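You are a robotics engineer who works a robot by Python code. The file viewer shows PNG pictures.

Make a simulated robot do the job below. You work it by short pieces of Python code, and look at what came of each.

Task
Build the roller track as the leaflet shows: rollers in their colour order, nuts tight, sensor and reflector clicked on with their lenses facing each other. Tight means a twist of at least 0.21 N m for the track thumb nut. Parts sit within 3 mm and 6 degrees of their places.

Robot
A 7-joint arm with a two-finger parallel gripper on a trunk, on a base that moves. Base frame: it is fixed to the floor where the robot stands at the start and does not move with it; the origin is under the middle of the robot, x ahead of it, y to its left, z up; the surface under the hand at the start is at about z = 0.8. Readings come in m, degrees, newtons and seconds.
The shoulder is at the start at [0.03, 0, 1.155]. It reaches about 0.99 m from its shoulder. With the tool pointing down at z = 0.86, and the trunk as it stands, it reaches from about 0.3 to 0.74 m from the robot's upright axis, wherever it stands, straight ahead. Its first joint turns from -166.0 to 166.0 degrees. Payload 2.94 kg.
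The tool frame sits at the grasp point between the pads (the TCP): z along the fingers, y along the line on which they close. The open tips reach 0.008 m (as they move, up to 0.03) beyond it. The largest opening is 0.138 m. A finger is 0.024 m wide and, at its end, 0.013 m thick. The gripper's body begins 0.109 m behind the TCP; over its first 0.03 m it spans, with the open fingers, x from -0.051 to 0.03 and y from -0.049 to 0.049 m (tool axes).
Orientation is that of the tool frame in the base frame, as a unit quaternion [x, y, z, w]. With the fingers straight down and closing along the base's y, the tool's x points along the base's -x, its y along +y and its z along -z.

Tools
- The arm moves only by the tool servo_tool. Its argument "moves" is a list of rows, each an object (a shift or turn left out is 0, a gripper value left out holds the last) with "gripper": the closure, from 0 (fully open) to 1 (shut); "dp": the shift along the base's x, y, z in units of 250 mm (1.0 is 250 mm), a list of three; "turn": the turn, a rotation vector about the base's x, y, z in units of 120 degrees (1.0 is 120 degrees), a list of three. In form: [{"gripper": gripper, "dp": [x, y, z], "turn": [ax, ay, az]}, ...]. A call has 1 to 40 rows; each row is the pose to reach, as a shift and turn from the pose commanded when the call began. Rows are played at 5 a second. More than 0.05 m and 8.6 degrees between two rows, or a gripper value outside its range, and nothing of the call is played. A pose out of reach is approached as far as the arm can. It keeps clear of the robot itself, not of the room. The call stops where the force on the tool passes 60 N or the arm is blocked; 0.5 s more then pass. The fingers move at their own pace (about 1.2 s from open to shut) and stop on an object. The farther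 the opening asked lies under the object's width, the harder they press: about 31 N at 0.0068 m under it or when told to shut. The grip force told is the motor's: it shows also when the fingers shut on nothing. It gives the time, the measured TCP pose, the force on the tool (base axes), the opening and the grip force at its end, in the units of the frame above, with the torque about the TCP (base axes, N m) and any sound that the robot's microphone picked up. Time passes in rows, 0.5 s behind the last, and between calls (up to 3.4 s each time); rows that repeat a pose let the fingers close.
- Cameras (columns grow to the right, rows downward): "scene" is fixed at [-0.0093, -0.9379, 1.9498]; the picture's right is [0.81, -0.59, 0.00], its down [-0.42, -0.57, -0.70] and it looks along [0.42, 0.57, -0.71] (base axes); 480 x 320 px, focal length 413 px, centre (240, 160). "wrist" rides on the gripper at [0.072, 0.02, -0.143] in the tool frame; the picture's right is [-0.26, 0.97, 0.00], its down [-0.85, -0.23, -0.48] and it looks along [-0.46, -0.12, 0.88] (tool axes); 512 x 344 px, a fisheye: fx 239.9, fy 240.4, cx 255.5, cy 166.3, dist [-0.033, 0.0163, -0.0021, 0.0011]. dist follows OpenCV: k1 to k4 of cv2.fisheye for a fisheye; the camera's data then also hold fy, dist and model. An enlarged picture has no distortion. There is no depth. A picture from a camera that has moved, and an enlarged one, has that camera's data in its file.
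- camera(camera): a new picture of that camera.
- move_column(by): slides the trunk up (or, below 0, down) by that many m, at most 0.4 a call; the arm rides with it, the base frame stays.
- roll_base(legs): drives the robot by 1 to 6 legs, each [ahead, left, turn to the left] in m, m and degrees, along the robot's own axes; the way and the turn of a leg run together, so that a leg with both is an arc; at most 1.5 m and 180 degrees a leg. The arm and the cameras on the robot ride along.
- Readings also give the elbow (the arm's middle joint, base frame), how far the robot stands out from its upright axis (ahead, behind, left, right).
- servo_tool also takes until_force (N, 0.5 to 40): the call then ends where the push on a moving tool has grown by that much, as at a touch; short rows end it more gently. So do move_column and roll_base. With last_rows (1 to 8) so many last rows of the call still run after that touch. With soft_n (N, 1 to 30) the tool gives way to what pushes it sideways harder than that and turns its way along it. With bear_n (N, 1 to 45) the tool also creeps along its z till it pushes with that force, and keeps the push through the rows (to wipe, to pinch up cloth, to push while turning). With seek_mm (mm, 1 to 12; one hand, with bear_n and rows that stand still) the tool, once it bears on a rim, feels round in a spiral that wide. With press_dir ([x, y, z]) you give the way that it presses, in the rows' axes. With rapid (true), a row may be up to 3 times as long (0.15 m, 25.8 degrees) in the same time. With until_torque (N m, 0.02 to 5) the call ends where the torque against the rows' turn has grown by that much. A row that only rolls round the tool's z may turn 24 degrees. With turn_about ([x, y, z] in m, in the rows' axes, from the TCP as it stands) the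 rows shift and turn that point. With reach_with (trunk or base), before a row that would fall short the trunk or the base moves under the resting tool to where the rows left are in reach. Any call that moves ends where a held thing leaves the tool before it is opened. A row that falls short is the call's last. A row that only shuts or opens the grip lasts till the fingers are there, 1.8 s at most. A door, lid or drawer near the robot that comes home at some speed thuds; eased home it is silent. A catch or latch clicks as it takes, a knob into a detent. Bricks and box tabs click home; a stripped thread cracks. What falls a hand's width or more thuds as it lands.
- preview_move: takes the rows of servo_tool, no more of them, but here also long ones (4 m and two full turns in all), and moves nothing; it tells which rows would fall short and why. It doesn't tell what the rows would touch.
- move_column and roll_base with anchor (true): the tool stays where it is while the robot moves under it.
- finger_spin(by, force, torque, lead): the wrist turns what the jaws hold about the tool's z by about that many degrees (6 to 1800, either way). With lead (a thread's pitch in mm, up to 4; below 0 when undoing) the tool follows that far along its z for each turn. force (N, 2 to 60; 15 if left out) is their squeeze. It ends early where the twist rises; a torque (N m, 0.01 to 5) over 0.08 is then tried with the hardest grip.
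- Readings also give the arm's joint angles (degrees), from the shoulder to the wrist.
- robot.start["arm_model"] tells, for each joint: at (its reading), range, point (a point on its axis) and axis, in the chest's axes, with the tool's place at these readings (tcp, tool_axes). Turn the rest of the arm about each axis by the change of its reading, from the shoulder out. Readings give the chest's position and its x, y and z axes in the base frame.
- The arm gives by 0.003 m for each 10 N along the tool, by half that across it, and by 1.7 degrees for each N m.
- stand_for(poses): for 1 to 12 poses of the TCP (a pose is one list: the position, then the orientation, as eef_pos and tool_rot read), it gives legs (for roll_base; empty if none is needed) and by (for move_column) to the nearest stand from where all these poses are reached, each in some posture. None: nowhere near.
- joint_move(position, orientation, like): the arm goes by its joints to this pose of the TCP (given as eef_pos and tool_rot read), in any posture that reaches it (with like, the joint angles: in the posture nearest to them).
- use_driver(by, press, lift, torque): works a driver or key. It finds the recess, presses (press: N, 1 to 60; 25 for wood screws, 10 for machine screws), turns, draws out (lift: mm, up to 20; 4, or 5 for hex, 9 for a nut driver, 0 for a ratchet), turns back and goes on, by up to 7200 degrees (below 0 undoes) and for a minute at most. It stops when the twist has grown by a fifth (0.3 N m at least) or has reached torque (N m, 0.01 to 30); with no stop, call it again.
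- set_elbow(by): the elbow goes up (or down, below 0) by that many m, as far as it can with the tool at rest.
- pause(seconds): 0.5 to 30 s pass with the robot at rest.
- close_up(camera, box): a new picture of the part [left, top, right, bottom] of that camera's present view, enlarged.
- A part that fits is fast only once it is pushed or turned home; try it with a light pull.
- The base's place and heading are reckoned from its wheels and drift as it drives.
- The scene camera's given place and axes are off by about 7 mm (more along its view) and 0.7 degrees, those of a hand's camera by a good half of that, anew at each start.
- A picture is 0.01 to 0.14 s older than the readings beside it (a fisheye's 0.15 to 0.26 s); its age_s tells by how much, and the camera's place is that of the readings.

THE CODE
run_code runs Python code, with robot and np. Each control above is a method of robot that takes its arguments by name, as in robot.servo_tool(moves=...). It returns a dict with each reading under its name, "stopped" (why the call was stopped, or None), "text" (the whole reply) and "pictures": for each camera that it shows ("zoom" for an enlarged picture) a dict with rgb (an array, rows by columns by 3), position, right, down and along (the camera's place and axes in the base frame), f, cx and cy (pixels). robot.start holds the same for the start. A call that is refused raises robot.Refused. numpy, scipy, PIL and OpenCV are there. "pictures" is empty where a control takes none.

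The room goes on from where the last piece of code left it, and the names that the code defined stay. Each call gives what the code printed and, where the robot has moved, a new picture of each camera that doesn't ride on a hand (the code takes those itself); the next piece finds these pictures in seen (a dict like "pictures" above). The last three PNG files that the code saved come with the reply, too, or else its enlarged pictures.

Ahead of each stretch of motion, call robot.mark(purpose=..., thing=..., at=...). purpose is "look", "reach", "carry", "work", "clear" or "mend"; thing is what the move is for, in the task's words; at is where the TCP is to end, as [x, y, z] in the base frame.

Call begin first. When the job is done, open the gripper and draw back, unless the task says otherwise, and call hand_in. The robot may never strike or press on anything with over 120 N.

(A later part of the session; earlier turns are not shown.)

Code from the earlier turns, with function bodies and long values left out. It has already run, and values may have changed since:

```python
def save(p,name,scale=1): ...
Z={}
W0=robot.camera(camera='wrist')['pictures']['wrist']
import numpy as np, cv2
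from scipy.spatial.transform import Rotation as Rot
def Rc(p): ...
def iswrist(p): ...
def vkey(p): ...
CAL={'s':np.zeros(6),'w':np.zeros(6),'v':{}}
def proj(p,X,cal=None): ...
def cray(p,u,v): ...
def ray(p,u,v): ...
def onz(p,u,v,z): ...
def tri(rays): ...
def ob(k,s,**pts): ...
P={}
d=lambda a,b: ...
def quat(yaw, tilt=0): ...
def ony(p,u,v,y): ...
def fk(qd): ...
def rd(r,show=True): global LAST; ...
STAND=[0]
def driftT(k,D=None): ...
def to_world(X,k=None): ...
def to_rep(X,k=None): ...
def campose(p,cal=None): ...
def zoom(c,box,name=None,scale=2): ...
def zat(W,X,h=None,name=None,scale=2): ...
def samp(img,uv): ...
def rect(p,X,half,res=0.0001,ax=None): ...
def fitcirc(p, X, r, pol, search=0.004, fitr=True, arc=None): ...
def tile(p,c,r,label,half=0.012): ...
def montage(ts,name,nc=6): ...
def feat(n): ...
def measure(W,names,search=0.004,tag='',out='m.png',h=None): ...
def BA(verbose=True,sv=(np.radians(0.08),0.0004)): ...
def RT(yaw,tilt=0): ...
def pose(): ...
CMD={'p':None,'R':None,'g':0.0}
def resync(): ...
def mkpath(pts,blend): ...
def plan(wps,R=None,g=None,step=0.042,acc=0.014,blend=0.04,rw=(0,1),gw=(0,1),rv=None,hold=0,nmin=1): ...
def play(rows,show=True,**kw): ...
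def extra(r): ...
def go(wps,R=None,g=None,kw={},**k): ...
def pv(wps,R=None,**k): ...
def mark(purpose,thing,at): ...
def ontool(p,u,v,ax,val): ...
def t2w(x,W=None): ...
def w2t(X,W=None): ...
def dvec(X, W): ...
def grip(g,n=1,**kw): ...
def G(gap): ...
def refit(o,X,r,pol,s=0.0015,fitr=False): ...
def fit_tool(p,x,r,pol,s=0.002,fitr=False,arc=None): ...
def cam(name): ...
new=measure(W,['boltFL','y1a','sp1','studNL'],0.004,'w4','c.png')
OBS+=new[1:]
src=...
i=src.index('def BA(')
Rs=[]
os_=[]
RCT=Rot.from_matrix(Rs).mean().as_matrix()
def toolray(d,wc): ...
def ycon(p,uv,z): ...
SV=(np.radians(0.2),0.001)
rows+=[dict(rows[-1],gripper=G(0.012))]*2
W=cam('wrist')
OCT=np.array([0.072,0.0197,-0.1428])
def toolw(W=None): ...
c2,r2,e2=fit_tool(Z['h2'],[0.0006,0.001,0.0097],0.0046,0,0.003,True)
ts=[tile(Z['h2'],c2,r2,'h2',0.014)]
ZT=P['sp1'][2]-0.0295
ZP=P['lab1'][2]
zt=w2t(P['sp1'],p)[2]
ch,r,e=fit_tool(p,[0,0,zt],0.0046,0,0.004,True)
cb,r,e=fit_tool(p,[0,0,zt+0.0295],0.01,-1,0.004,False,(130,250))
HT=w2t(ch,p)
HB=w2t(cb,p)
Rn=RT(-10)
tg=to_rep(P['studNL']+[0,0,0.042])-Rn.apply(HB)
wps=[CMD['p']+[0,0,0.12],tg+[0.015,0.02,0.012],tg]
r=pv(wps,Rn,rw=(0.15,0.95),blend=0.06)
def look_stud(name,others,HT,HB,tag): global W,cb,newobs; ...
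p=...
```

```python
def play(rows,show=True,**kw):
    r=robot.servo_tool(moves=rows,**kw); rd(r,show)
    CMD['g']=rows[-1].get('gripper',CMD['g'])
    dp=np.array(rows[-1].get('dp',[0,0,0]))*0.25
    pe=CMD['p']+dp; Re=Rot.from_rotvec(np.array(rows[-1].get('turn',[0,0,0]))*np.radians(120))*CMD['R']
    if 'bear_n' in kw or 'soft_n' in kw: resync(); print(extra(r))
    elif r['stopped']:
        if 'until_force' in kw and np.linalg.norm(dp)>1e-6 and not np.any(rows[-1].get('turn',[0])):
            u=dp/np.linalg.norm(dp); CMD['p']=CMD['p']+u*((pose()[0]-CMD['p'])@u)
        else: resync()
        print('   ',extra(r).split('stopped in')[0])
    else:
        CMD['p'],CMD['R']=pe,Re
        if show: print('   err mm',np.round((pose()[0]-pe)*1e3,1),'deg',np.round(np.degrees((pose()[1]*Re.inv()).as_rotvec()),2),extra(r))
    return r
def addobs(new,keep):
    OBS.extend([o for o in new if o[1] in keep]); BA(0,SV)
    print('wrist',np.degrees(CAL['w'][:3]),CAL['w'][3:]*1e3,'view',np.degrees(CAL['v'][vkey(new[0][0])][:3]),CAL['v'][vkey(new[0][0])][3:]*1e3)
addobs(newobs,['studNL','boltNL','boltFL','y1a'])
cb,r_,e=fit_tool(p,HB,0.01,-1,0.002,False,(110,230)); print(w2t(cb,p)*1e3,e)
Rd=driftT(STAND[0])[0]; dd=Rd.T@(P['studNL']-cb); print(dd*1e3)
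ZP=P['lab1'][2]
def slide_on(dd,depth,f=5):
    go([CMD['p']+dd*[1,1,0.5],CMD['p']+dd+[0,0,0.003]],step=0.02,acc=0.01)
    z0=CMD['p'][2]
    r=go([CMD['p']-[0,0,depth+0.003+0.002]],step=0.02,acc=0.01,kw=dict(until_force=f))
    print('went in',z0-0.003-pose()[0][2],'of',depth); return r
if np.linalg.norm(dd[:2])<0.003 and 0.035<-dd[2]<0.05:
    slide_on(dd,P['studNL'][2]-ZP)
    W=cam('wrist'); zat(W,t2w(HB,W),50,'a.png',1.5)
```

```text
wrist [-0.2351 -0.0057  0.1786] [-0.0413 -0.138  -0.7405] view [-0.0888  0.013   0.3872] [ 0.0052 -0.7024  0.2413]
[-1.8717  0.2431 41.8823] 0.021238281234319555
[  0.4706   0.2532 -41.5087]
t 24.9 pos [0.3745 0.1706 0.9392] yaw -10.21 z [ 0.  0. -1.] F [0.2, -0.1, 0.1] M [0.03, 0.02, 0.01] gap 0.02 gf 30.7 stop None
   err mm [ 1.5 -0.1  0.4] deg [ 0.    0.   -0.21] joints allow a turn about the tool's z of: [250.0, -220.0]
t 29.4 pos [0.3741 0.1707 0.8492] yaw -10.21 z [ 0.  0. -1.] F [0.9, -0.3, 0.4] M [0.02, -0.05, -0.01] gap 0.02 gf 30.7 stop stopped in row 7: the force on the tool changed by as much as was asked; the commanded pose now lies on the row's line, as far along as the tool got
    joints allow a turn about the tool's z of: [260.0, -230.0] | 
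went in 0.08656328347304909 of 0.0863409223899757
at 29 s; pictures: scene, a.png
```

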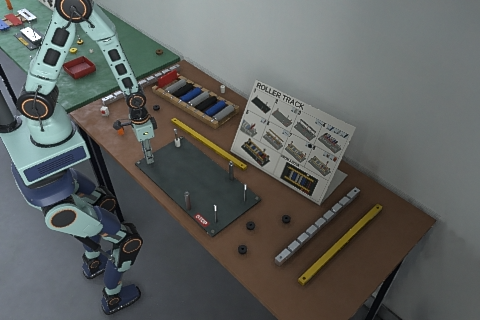

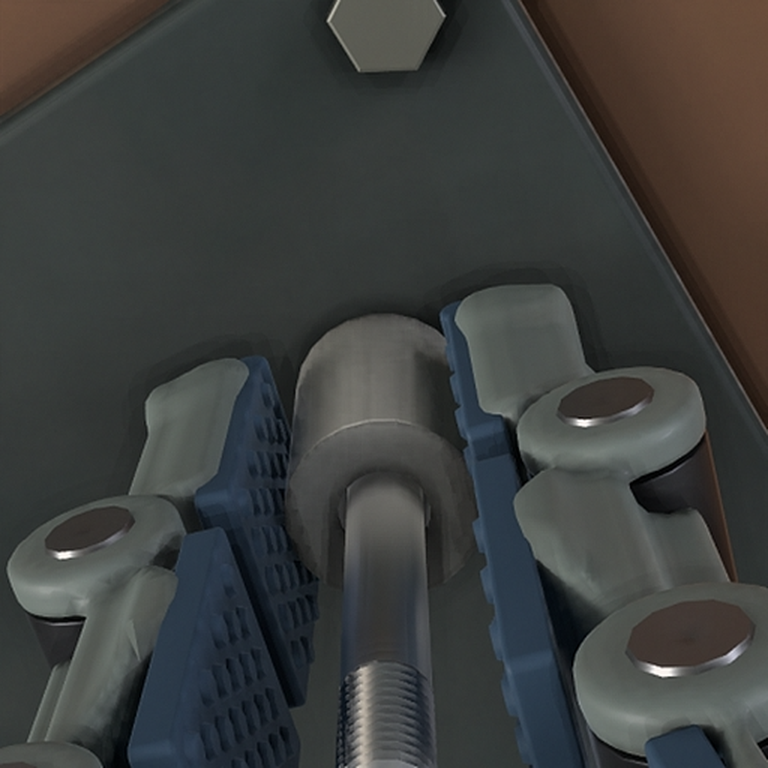

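```python
ZT=P['sp3'][2]-0.0295
Rn=RT(7,20); zt=Rn.apply([0,0,1])
tg=to_rep(np.r_[P['sp3'][:2],ZT+0.023])-0.018*zt
wps=[CMD['p']+[0,0,0.12],tg-0.12*zt,tg]
r=pv(wps,Rn,rw=(0.15,0.8),blend=0.06)
if 'every row' in r['text']:
    mark('clear','spacer',CMD['p']+[0,0,0.09])
    grip(G(0.044),show=False)
    mark('reach','spacer',tg)
    rows=plan(wps,Rn,rw=(0.15,0.8),blend=0.06)
    rows+=[dict(rows[-1],gripper=G(0.012))]*2
    play(rows); print(LAST['joint angles'])
    W=cam('wrist'); Z['h1']=zat(W,t2w([0,0,0.015],W),50,'a.png',1.5); save(W,'b.png',2)
```

```text
every row is in reach
t 35.5 pos [0.8591 0.3841 0.8368] yaw 7.13 z [ 0.3405  0.0448 -0.9392] F [1.1, -0.4, 1.1] M [-0.04, -0.01, 0.0] gap 0.02 gf 30.6 stop None
   err mm [-0.8  0.2 -0.6] deg [ 0.14 -0.07  0.13] mean force: [-0.05, -0.28, 0.16] | joints allow a turn about the tool's z of: [190.0, -200.0]
[-0.8, 70.0, 12.1, 52.8, -15.9, 38.3, 6.9]
at 36 s; pictures: scene, a.png, b.png
```

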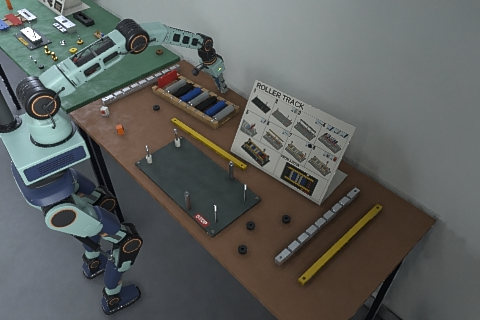

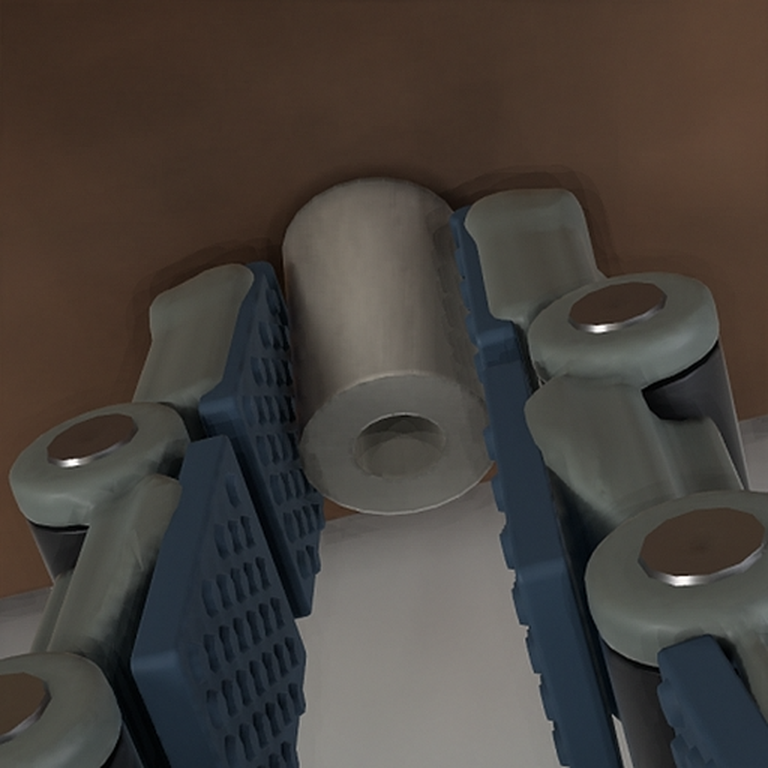

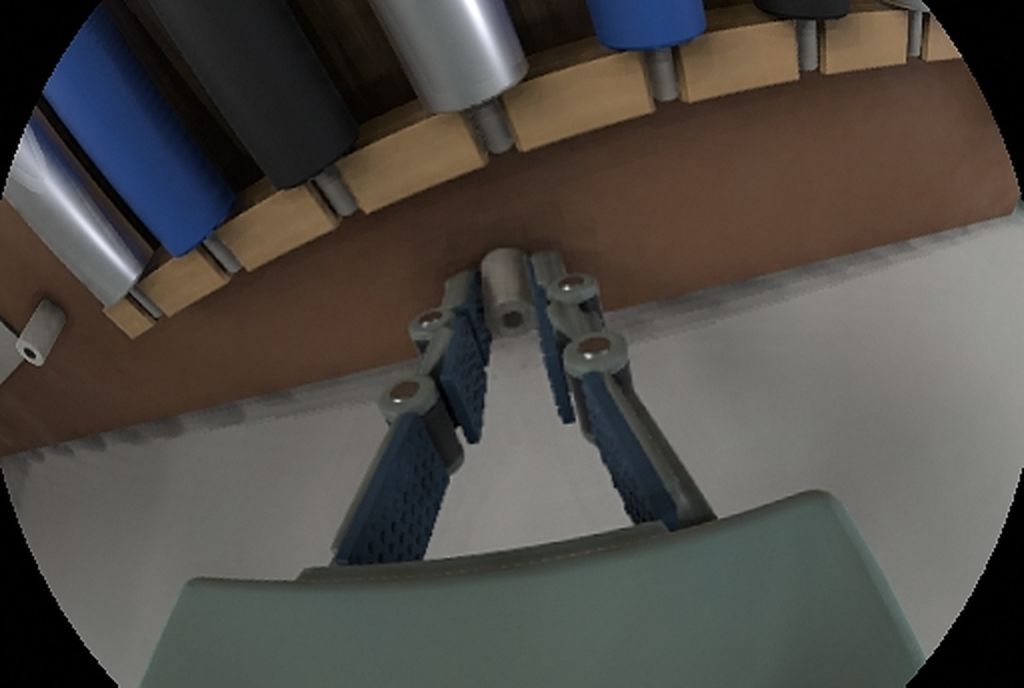

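```python
def inhand_sp(p,z0):
    X=onz(p,*proj(p,t2w([0,0,0.012],p)),z0); out={}
    ts=[]
    for dz in [-0.002,0,0.002]:
        X=onz(p,*proj(p,X),z0+dz)
        ch,r,e=fitcirc(p,X,0.0046,0,0.004 if dz<0 else 0.0005)
        X=ch
        co,ro,eo=fitcirc(p,ch,0.01,0,0.0004,True)
        cb,_,eb=fitcirc(p,ch-[0,0,0.0295],0.01,-1,0.001,False,(110+yawof(p),250+yawof(p)))
        print(dz,'hole',w2t(ch,p)*1e3,'r %.3f e %.2f'%(r*1e3,e),'outer r %.3f e %.2f'%(ro*1e3,eo),'bot-top',(cb-ch)*1e3,'world',ch)
        out[dz]=(ch,cb)
        if dz==0: ts+=[tile(p,ch,r,'hole',0.014),tile(p,co,ro,'outer',0.014),tile(p,cb,0.01,'bot',0.014)]
    montage(ts,'a.png'); return out
def yawof(p):
    R=toolw(p)[1]; return np.degrees(np.arctan2(-R[0,1],R[1,1]))
p=Z['h1']; o=inhand_sp(p,P['sp3'][2]); print(P['sp3'], toolw(p)[0],to_world(CMD['p']))
new=measure(W,['sp4'],0.004,'w6','b.png')
```

```text
-0.002 hole [-3.5212 -4.7154 15.0233] r 4.600 e 0.18 outer r 9.834 e 0.17 bot-top [ -0.6622  -0.5716 -29.5   ] world [0.865  0.3814 0.825 ]
0 hole [-2.3492 -4.2434 12.465 ] r 4.654 e 0.17 outer r 10.110 e 0.18 bot-top [ -0.4648  -0.3604 -29.5   ] world [0.863  0.3816 0.827 ]
0.002 hole [-1.17   -3.8543  9.9039] r 4.566 e 0.17 outer r 9.500 e 0.19 bot-top [  0.0312  -0.412  -29.5   ] world [0.861  0.3817 0.829 ]
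[0.8638 0.3874 0.827 ] [0.8561 0.385  0.8379] [0.8577 0.3866 0.8374]
sp4 d [ 2.33 -5.25] r 4.62 e 0.03
at 36 s; pictures: a.png, b.png
```

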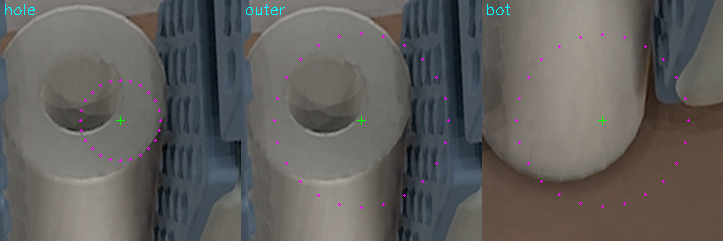

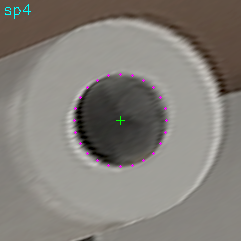

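```python
def inhand_sp(p,z0,uv):
    out={}; ts=[]
    for dz in [-0.002,0,0.002]:
        X=onz(p,*uv,z0+dz)
        co,ro,eo=fitcirc(p,X,0.01,0,0.0008,True)
        ch,r,e=fitcirc(p,co,0.0046,0,0.0002)
        cb,_,eb=fitcirc(p,co-[0,0,0.0295],0.01,-1,0.001,False,(120+yawof(p),240+yawof(p)))
        print(dz,'top',w2t(co,p)*1e3,'r %.3f e %.2f'%(r*1e3,e),'outer r %.3f e %.2f'%(ro*1e3,eo),'bot-top',(cb-co)*1e3,'world',co)
        out[dz]=(co,cb)
        if dz==0: ts+=[tile(p,ch,r,'hole',0.014),tile(p,co,ro,'outer',0.014),tile(p,cb,0.01,'bot',0.014)]
    montage(ts,'a.png'); return out
addobs(new,['sp4']); print(P['sp3'],P['sp4'],toolw(p)[0])
o=inhand_sp(p,P['sp3'][2],(398/1.5,444/1.5))
```

```text
wrist [-0.2349 -0.0096  0.2365] [-0.1365 -0.4092 -1.7778] view [ 0.1264  0.0568 -0.0299] [-0.2362  0.1931 -0.6139]
[0.8629 0.3871 0.8282] [0.8265 0.1352 0.8282] [0.8556 0.3854 0.8372]
-0.002 top [-5.5482 -0.0545 13.7089] r 4.615 e 0.07 outer r 10.174 e 0.06 bot-top [ -0.835   -0.0114 -29.5   ] world [0.8655 0.3866 0.8262]
0 top [-4.2509  0.2738 11.1069] r 4.540 e 0.07 outer r 10.007 e 0.06 bot-top [ -0.289    0.0553 -29.5   ] world [0.8633 0.3867 0.8282]
0.002 top [-2.953   0.6026  8.5046] r 4.464 e 0.06 outer r 9.839 e 0.06 bot-top [  0.2966   0.068  -29.5   ] world [0.8612 0.3867 0.8302]
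at 36 s; pictures: a.png
```

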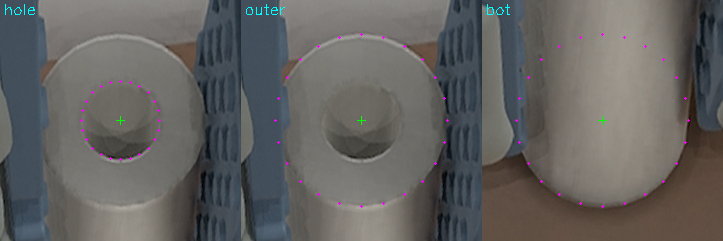

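```python
HT=w2t(o[0][0],p); HB=w2t(o[0][1],p)
Rn=RT(-40,20)
tg=to_rep(P['studFR']+[0,0,0.025])-Rn.apply(HB)
wps=[CMD['p']+[-0.01,0,0.11],[0.62,0.16,0.985],tg+[0,0.02,0.025],tg]
r=pv(wps,Rn,rw=(0.15,0.9),blend=0.08)
if 'every row' in r['text']:
    mark('carry','spacer',tg-[0,0,0.111])
    go(wps,Rn,rw=(0.15,0.9),blend=0.08)
    p=look_stud('studFR',['studNR','boltFR','postF','postN','y1b','nut1','nut2'],HT,HB,'w7')
```

```text
every row is in reach
t 40.4 pos [ 0.5457 -0.1937  0.9572] yaw -40.18 z [ 0.2585 -0.2224 -0.9401] F [0.5, -0.3, 0.6] M [-0.02, 0.03, 0.02] gap 0.02 gf 31.0 stop None
   err mm [-0.3  2.2 -0.7] deg [-0.11  0.17 -0.18] joints allow a turn about the tool's z of: [220.0, -200.0]
studFR d [-0.05  0.48] r 2.95 e 0.02
studNR d [0.17 0.21] r 2.97 e 0.02
boltFR d [-0.11  0.24] r 5.37 e 0.12
postF d [-0.89  0.13] r 3.88 e 0.05
postN d [3.17 0.45] r 3.41 e 0.18
y1b d [-0.53 -0.18] r 4.73 e 0.03
nut1 d [ 0.09 -0.13] r 4.62 e 0.04
nut2 d [2.59 3.63] r 4.43 e 0.17
at 40 s; pictures: scene, a.png, b.png
```

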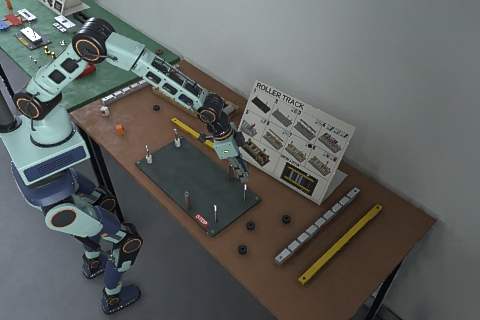

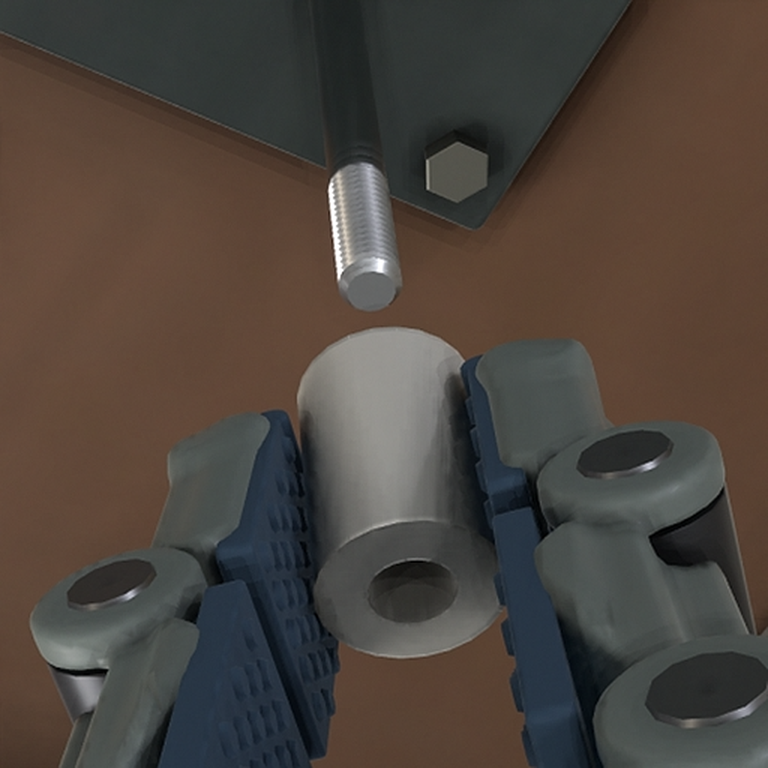

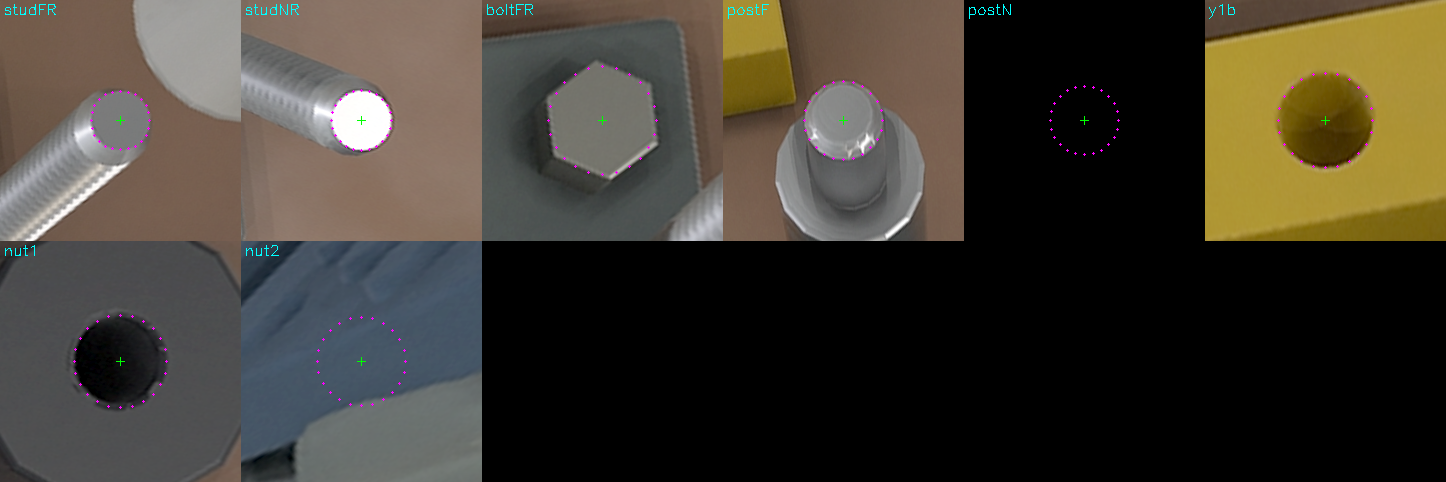

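```python
addobs(newobs,['studFR','studNR','boltFR','y1b','nut1'])
yw=yawof(p)
cb,r_,e=fit_tool(p,HB,0.01,-1,0.002,False,(120+yw,240+yw)); print((w2t(cb,p)-HB)*1e3,e)
Rd=driftT(STAND[0])[0]; dd=Rd.T@(P['studFR']-cb); print(dd*1e3)
ZP=P['lab1'][2]
if np.linalg.norm(dd[:2])<0.003 and 0.02<-dd[2]<0.03:
    slide_on(dd,P['studFR'][2]-ZP)
    W=cam('wrist'); zat(W,t2w(HB,W),50,'a.png',1.5)
S=cam('scene')
# leaflet side plane and top
for n,uv in dict(TL=(769,240),TR=(1067,381)).items():
    for z in [1.0,1.03,1.06,1.09]: print(n,onz(S,uv[0]/3,uv[1]/3,z))
print(onz(S,692/3,455/3,ZT),onz(S,960/3,616/3,ZT),onz(Z['w0b'],113/3,1023/3,ZT+0.002),P['sp4'])
```

```text
wrist [-0.2212  0.0017  0.2587] [-0.0855 -0.0853 -1.3827] view [ 0.0915 -0.0338 -0.0243] [-0.0565 -0.0839  0.2668]
[-0.2971  0.1331  0.1067] 0.020985101128017224
[  1.4781  -2.0953 -23.3426]
t 41.5 pos [ 0.5475 -0.1977  0.936 ] yaw -39.93 z [ 0.2589 -0.2218 -0.9401] F [0.1, -0.1, -0.9] M [-0.04, 0.01, -0.04] gap 0.02 gf 30.3 stop None
   err mm [ 0.1  0.3 -1.5] deg [-0.14  0.2   0.07] joints allow a turn about the tool's z of: [220.0, -200.0]
t 43.4 pos [ 0.5475 -0.1986  0.9111] yaw -39.93 z [ 0.2589 -0.2218 -0.9401] F [0.4, 2.4, 0.5] M [0.04, -0.03, 0.04] gap 0.02 gf 31.0 stop stopped in row 3: the force on the tool changed by as much as was asked; the commanded pose now lies on the row's line, as far along as the tool got
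    joints allow a turn about the tool's z of: [220.0, -200.0] | 
went in 0.023424358382502786 of 0.08624673993741316
TL [0.8625 0.1413 1.    ]
TL [0.8348 0.1072 1.03  ]
TL [0.8071 0.0731 1.06  ]
TL [0.7794 0.0391 1.09  ]
TR [ 0.9653 -0.2895  1.    ]
TR [ 0.9343 -0.3098  1.03  ]
TR [ 0.9034 -0.3302  1.06  ]
TR [ 0.8724 -0.3506  1.09  ]
[0.6613 0.0409 0.7975] [ 0.7566 -0.3667  0.7975] [0.847  0.0828 0.7995] [0.827  0.1351 0.828 ]
at 43 s; pictures: scene, a.png
```

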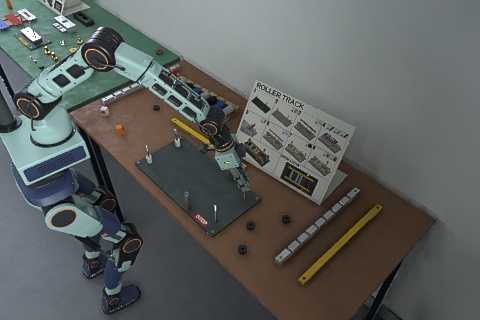

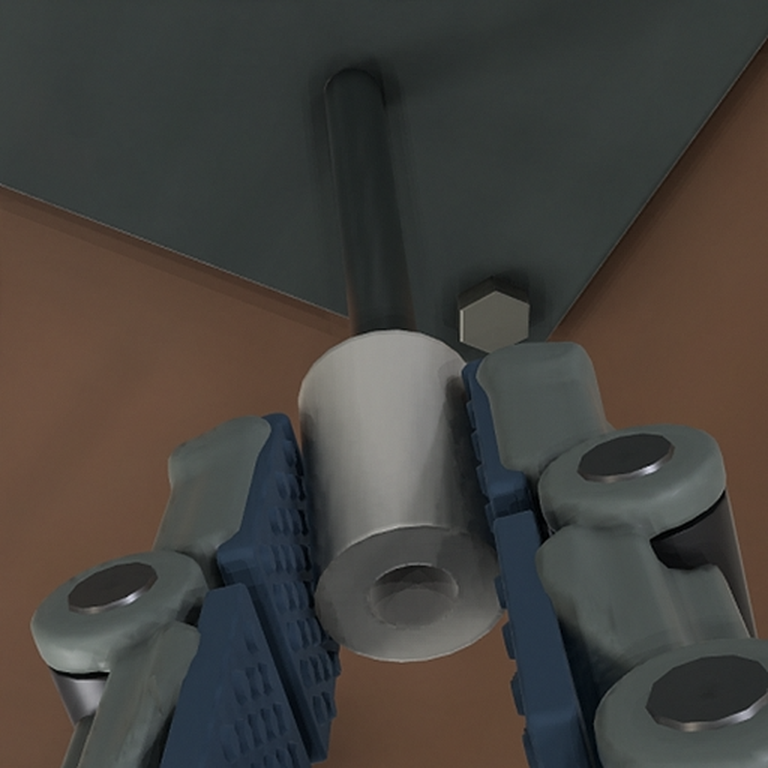

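```python
z0=CMD['p'][2]
r=go([CMD['p']+[0.0001,0.0007,-0.001],CMD['p']+[0.0001,0.0007,-(0.0862-0.0234+0.002)]],step=0.02,acc=0.01,blend=0.0005,kw=dict(until_force=7))
print(z0-pose()[0][2])
W=cam('wrist'); zat(W,t2w(HB,W),50,'a.png',1.5)
```

```text
t 44.5 pos [ 0.5476 -0.1986  0.911 ] yaw -39.91 z [ 0.2596 -0.2199 -0.9403] F [-0.8, 3.1, 1.9] M [0.03, 0.01, 0.03] gap 0.02 gf 31.1 stop stopped in row 2: the force on the tool changed by as much as was asked; the commanded pose now lies on the row's line, as far along as the tool got
    joints allow a turn about the tool's z of: [220.0, -200.0] | 
9.999999999998899e-05
at 44 s; pictures: scene, a.png
```

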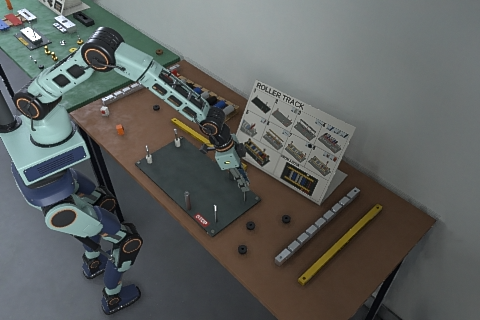

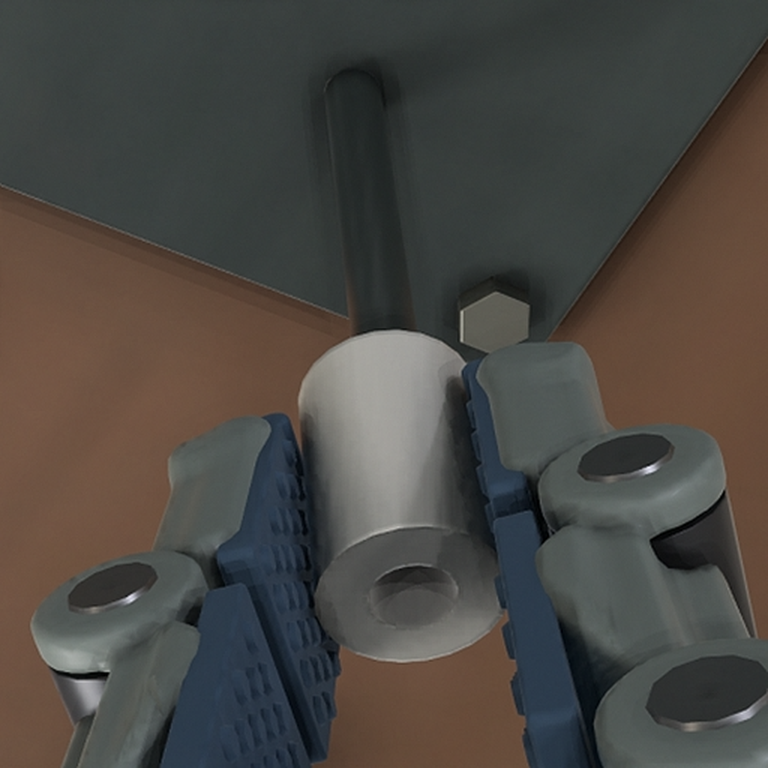

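```python
p=zat(W,t2w(HB,W),40,'a.png',2)
newobs=measure(W,['boltFR','studNR','nut1','y1b','nut3'],0.003,'w8','b.png')
```

```text
boltFR d [ 0.7  -1.81] r 5.38 e 0.13
studNR d [-0.23 -2.09] r 2.99 e 0.02
nut1 d [ 0.22 -2.16] r 4.64 e 0.04
y1b d [ 0.89 -1.06] r 4.78 e 0.03
nut3 d [ 0.19 -2.3 ] r 4.62 e 0.06
at 44 s; pictures: a.png, b.png
```

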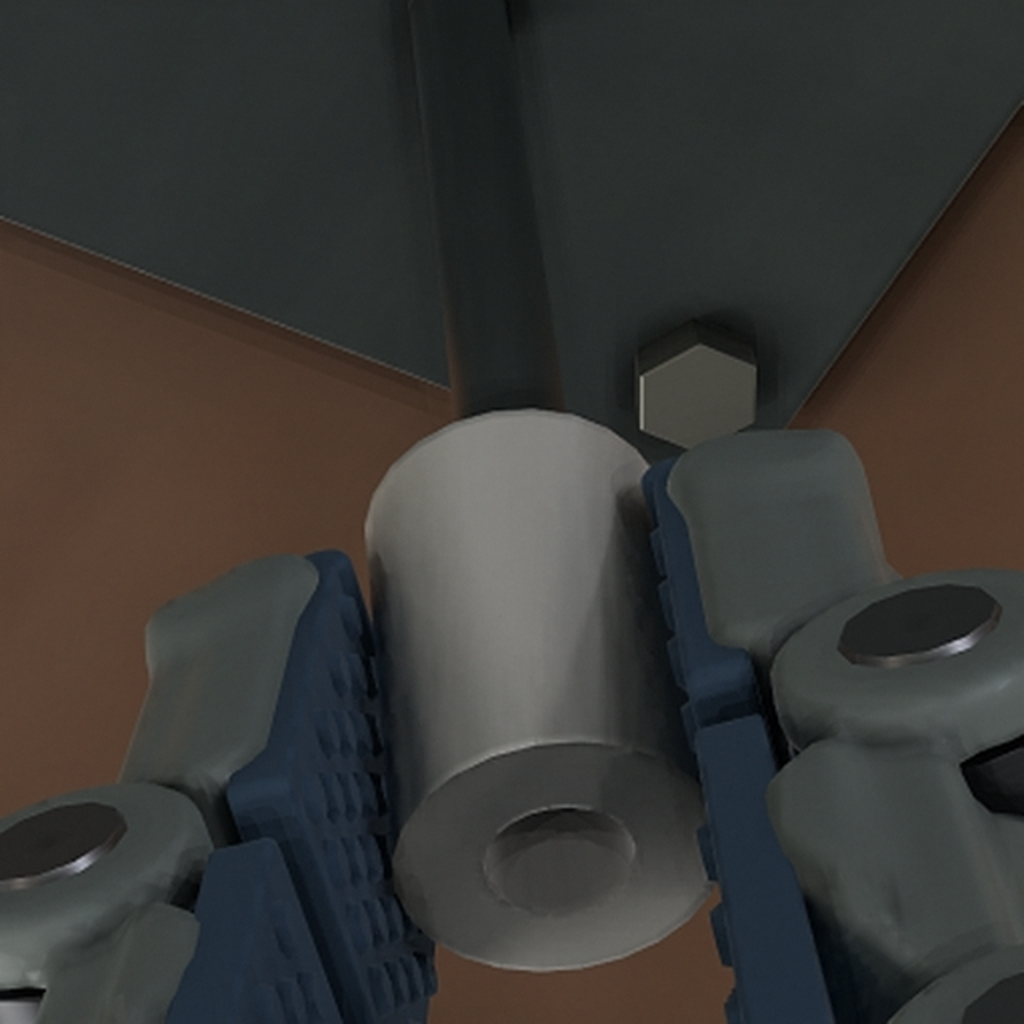

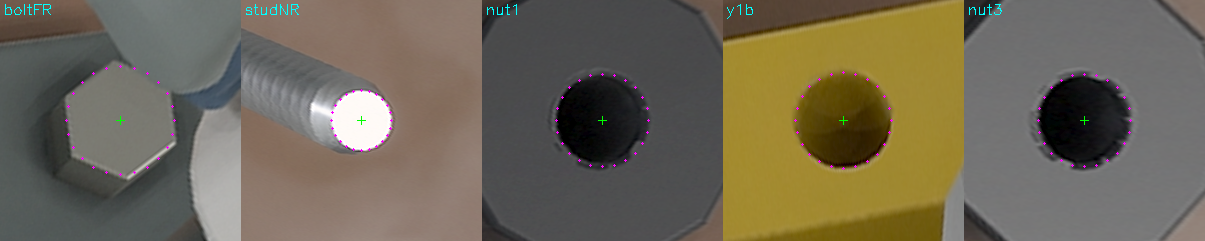

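```python
addobs(newobs,['boltFR','studNR','nut1','y1b','nut3'])
yw=yawof(p)
zt_=t2w(HT,p)[2]
for dz in [0,0.001]:
    X=onz(p,557/2,855/2,zt_+dz)
    co,ro,eo=fitcirc(p,X,0.01,0,0.0008,True)
    cb,r_,e=fitcirc(p,co-[0,0,0.0295],0.01,-1,0.002,False,(120+yw,240+yw))
    print('top',(co-P['studFR'])*1e3,ro,'bot',(cb-P['studFR'])*1e3,e)
print('tool',toolw(p)[0],'cmd',to_world(CMD['p']))
```

```text
wrist [-0.2242 -0.0131  0.2475] [-0.1719 -0.4912 -1.9357] view [ 0.0129  0.0368 -0.0257] [-0.0164  0.7597 -0.5399]
top [ 0.4492 -1.6151  7.3629] 0.009833571921311561 bot [  0.0269  -1.0366 -22.1371] 0.020413333453062163
top [-0.2472 -0.81    8.3629] 0.009751484278111362 bot [ -0.467   -0.4404 -21.1371] 0.02244796175184742
tool [ 0.5467 -0.1958  0.9108] cmd [ 0.5477 -0.1966  0.911 ]
at 44 s; pictures: none, as the robot has not moved
```

```python
z0=CMD['p'][2]; sh=np.array([-0.0003,0.0012,0.0]); xy=CMD['p'][:2]+sh[:2]
rows=[{'dp':((sh+[0,0,dz])/0.25).tolist(),'gripper':CMD['g']} for dz in [0.0008,-0.003,-0.02,-0.04,-0.058,-0.0665]]
r=play(rows,until_force=7); CMD['p'][:2]=xy
print(z0-pose()[0][2])
W=cam('wrist'); zat(W,t2w(HB,W),50,'a.png',1.5)
```

```text
t 47.7 pos [ 0.5478 -0.1979  0.8467] yaw -39.93 z [ 0.2589 -0.2218 -0.9401] F [-1.9, 1.0, 5.6] M [0.02, 0.02, -0.01] gap 0.02 gf 31.2 stop None
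   err mm [ 0.7 -1.1  2.2] deg [-0.14  0.2   0.07] joints allow a turn about the tool's z of: [230.0, -210.0]
0.06430601337565811
at 48 s; pictures: scene, a.png
```

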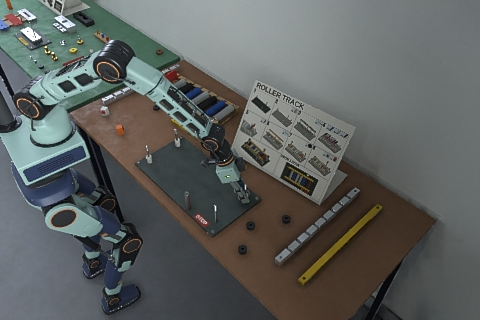

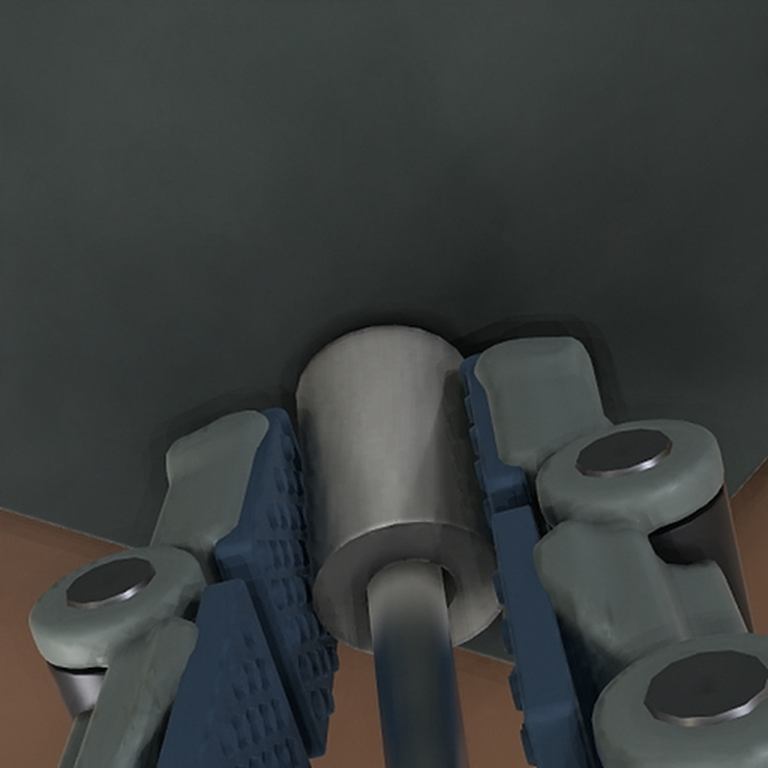

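```python
ZT=P['sp4'][2]-0.0295
Rn=RT(-42,22); zt=Rn.apply([0,0,1])
tg=to_rep(np.r_[P['sp4'][:2],ZT+0.0225])-0.018*zt
wps=[CMD['p']+[-0.01,0.01,0.13],[0.60,0.15,0.99],tg-0.13*zt,tg]
r=pv(wps,Rn,rw=(0.15,0.8),blend=0.07)
def release(gap,lift=0.0):
    return play([{'gripper':G(gap),'dp':[0,0,lift/0.25]}]*(2 if lift else 1),show=False)
if 'every row' in r['text']:
    mark('clear','spacer',CMD['p']+[0,0,0.1])
    release(0.04,0.002)
    mark('reach','spacer',tg)
    rows=plan(wps,Rn,rw=(0.15,0.8),blend=0.07)
    rows+=[dict(rows[-1],gripper=G(0.012))]*2
    play(rows); print(LAST['joint angles'])
    W=cam('wrist'); Z['h1']=zat(W,t2w([0,0,0.015],W),50,'a.png',1.5); save(W,'b.png',2)
```

```text
every row is in reach
t 54.0 pos [0.8239 0.1359 0.8378] yaw -42.05 z [ 0.2794 -0.2525 -0.9264] F [-0.2, 0.1, -0.3] M [-0.01, 0.04, -0.03] gap 0.0184 gf 23.8 stop None
   err mm [ 1.3 -1.1 -0.1] deg [-0.1  -0.08 -0.05] mean force: [0.25, 0.07, -0.13] | joints allow a turn about the tool's z of: [160.0, -240.0]
[4.8, 66.8, -7.5, 59.5, -9.7, 36.1, 42.5]
at 54 s; pictures: scene, a.png, b.png
```

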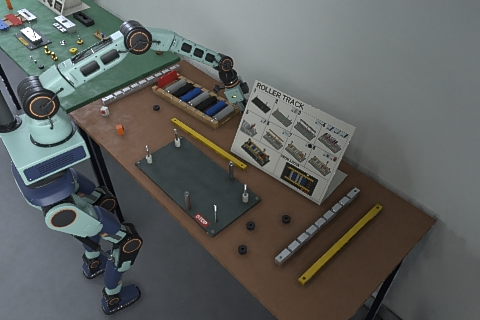

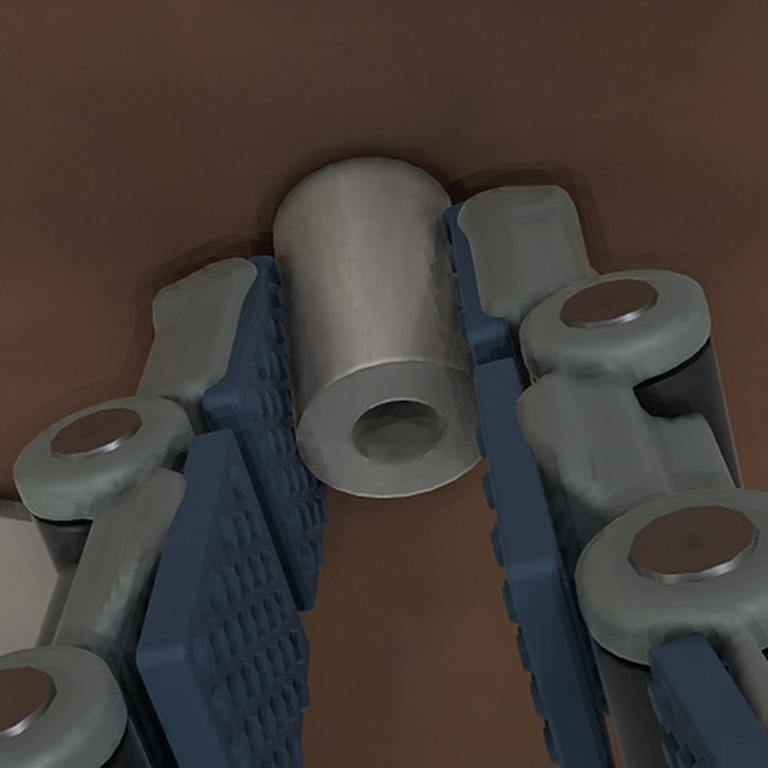

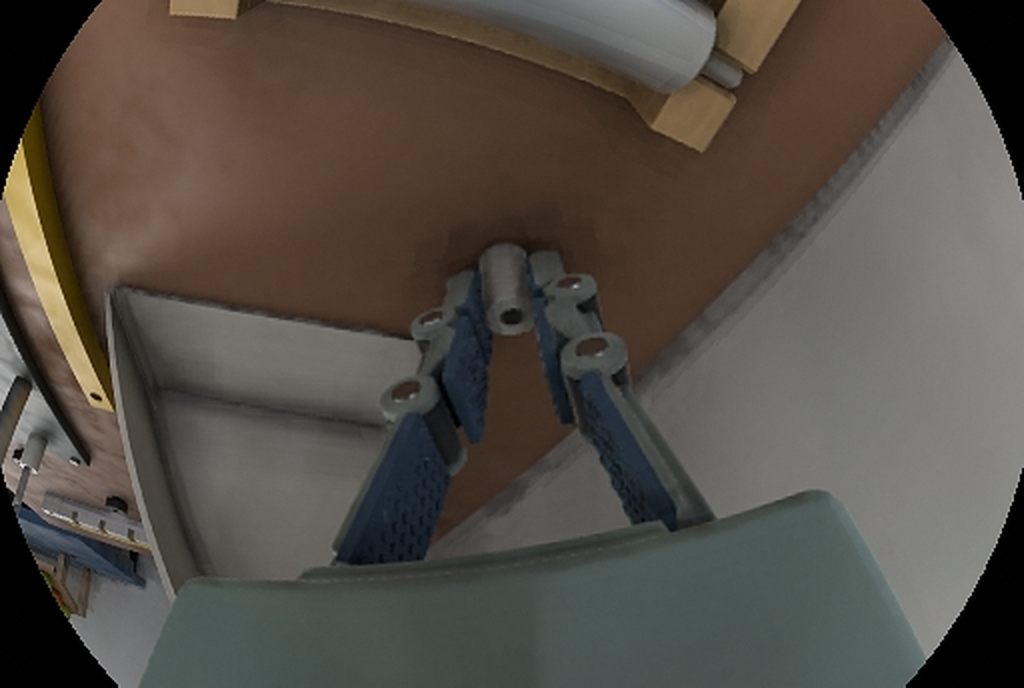

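```python
p=Z['h1']; o=inhand_sp(p,P['sp4'][2],(395/1.5,429/1.5)); print(P['sp4'])
def w2c(X,p):
    R,o=campose(p); return (np.asarray(X)-o)@R
def c2w(x,p):
    R,o=campose(p); return o+np.asarray(x)@R.T
HT=w2t(o[0][0],p); HB=w2t(o[0][1],p); CT=w2c(o[0][0],p); CB=w2c(o[0][1],p)
Rn=RT(-25,22); zt=CMD['R'].apply([0,0,1])
tg=to_rep(P['studNR']+[0,0,0.008])-Rn.apply(HB)
wps=[CMD['p']-0.13*zt+[0,0,0.01],[0.56,0.10,0.995],tg+[0,0.0,0.04],tg]
r=pv(wps,Rn,rw=(0.25,0.9),blend=0.07)
if 'every row' in r['text'] and abs(HT[1])<0.001:
    mark('carry','spacer',tg-[0,0,0.094])
    go(wps,Rn,rw=(0.25,0.9),blend=0.07)
    W=cam('wrist'); p=zat(W,t2w(HB,W),50,'c.png',1.5)
    newobs=measure(W,['studFR','boltFR','boltNR','nut1','nut2','nut3','y1b','railRa'],0.004,'w9','b.png')
```

```text
-0.002 top [-4.5134  0.061  14.1885] r 4.684 e 0.04 outer r 10.204 e 0.05 bot-top [ -0.9863   0.6405 -29.5   ] world [0.8277 0.1333 0.8263]
0 top [-3.188   0.3986 11.4912] r 4.604 e 0.04 outer r 10.030 e 0.05 bot-top [ -0.5621   0.1736 -29.5   ] world [0.8263 0.135  0.8283]
0.002 top [-1.8625  0.7367  8.7939] r 4.525 e 0.04 outer r 9.857 e 0.05 bot-top [ -0.1305  -0.287  -29.5   ] world [0.8248 0.1368 0.8303]
[0.8265 0.1351 0.8283]
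every row is in reach
t 58.7 pos [ 0.4132 -0.2125  0.941 ] yaw -25.00 z [ 0.3384 -0.1614 -0.927 ] F [-0.6, -0.2, -1.0] M [-0.02, 0.0, 0.02] gap 0.0184 gf 24.2 stop None
   err mm [ 0.3  0.9 -0.4] deg [-0.19  0.07  0.  ] joints allow a turn about the tool's z of: [260.0, -180.0]
studFR d [-1.98 -1.33] r 2.97 e 0.04
boltFR d [-1.71 -1.63] r 5.39 e 0.17
boltNR d [-0.82 -1.26] r 5.33 e 0.13
nut1 d [-0.14  2.29] r 4.21 e 0.24
nut2 d [-1.59 -1.32] r 4.37 e 0.07
nut3 d [-0.96 -1.21] r 4.41 e 0.07
y1b d [-2.17 -2.14] r 4.72 e 0.04
railRa d [-1.15 -0.69] r 4.10 e 0.14
at 59 s; pictures: scene, a.png, c.png, b.png
```

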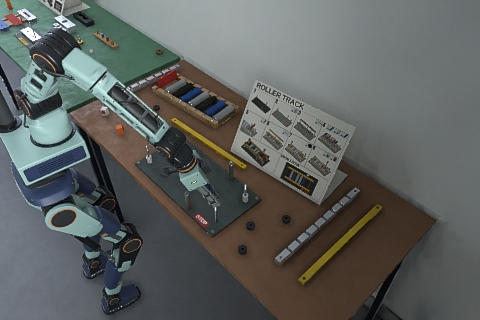

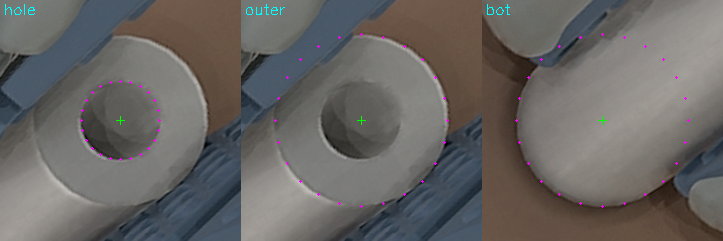

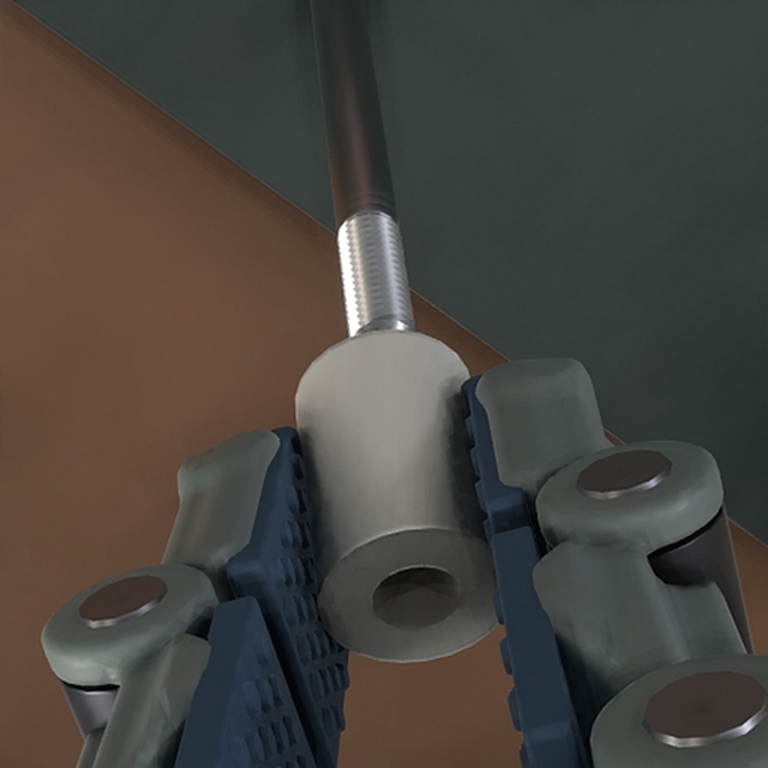

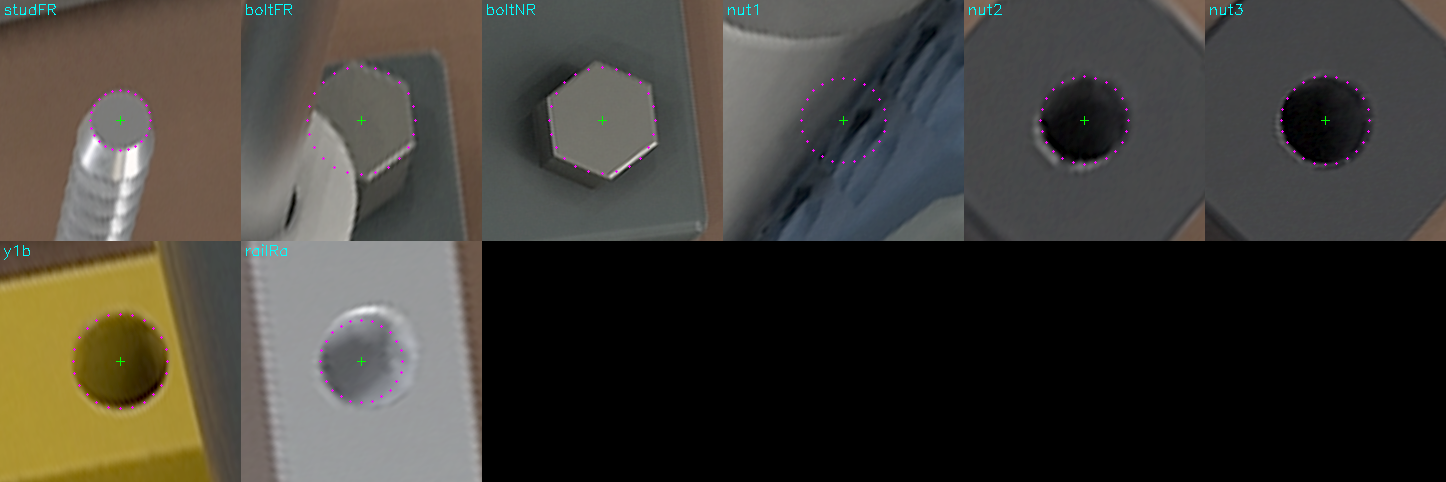

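```python
addobs(newobs,['studFR','boltNR','nut2','nut3','y1b'])
yw=yawof(p); ct=c2w(CT,p)
cb,r_,e=fitcirc(p,ct-[0,0,0.030],0.01,-1,0.002,False,(120+yw,240+yw)); print((cb-ct)*1e3,e)
# thread's lower rim as a direct check on the stud
for dz in [0.022,0.023,0.024]:
    c3,r3,e3=fitcirc(p,P['studNR']-[0,0,dz],0.004,-1,0.0015,False,(100+yw,260+yw)); print(dz,(c3-P['studNR'])*1e3,e3)
Rd=driftT(STAND[0])[0]; dd=Rd.T@(P['studNR']-cb); print(dd*1e3)
def insert(dd,depth,f=6,over=0.002):
    xy=CMD['p'][:2]+dd[:2]; z0=CMD['p'][2]+dd[2]; end=dd[2]-depth-over
    zs=[min(0,dd[2]+0.004),dd[2]+0.001]+list(np.linspace(dd[2]+0.001,end,int(np.ceil((depth+over)/0.02))+1)[1:])
    rows=[{'dp':[dd[0]/0.25,dd[1]/0.25,z/0.25],'gripper':CMD['g']} for z in zs]
    r=play(rows,until_force=f); CMD['p'][:2]=xy
    print('went in %.4f of %.4f'%(z0-pose()[0][2],depth)); return r
if np.linalg.norm(dd[:2])<0.003 and 0.003<-dd[2]<0.012:
    insert(dd,P['studNR'][2]-P['lab1'][2])
    W=cam('wrist'); zat(W,t2w(HB,W),50,'a.png',1.5)
```

```text
wrist [-0.227   0.0026  0.2604] [-0.1554 -0.3098 -1.5237] view [ 0.0864 -0.0515  0.0494] [0.1223 0.6987 0.43  ]
[ -0.4203  -0.242  -30.    ] 0.03120848316767604
0.022 [ -0.2182  -0.1286 -22.    ] 0.08390218512811363
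0.023 [  0.3784  -0.5326 -23.    ] 0.08646501088129976
0.024 [  0.9721  -0.9377 -24.    ] 0.08472561987586881
[ 1.1462  0.3963 -8.3568]
t 63.4 pos [ 0.4145 -0.2127  0.8478] yaw -25.00 z [ 0.3384 -0.1614 -0.927 ] F [0.4, 0.3, 1.1] M [0.02, 0.01, -0.02] gap 0.0184 gf 24.1 stop stopped in row 7: the force on the tool changed by as much as was asked; the commanded pose now lies on the row's line, as far along as the tool got
    joints allow a turn about the tool's z of: [270.0, -180.0] | 
went in 0.0853 of 0.0864
at 63 s; pictures: scene, a.png
```

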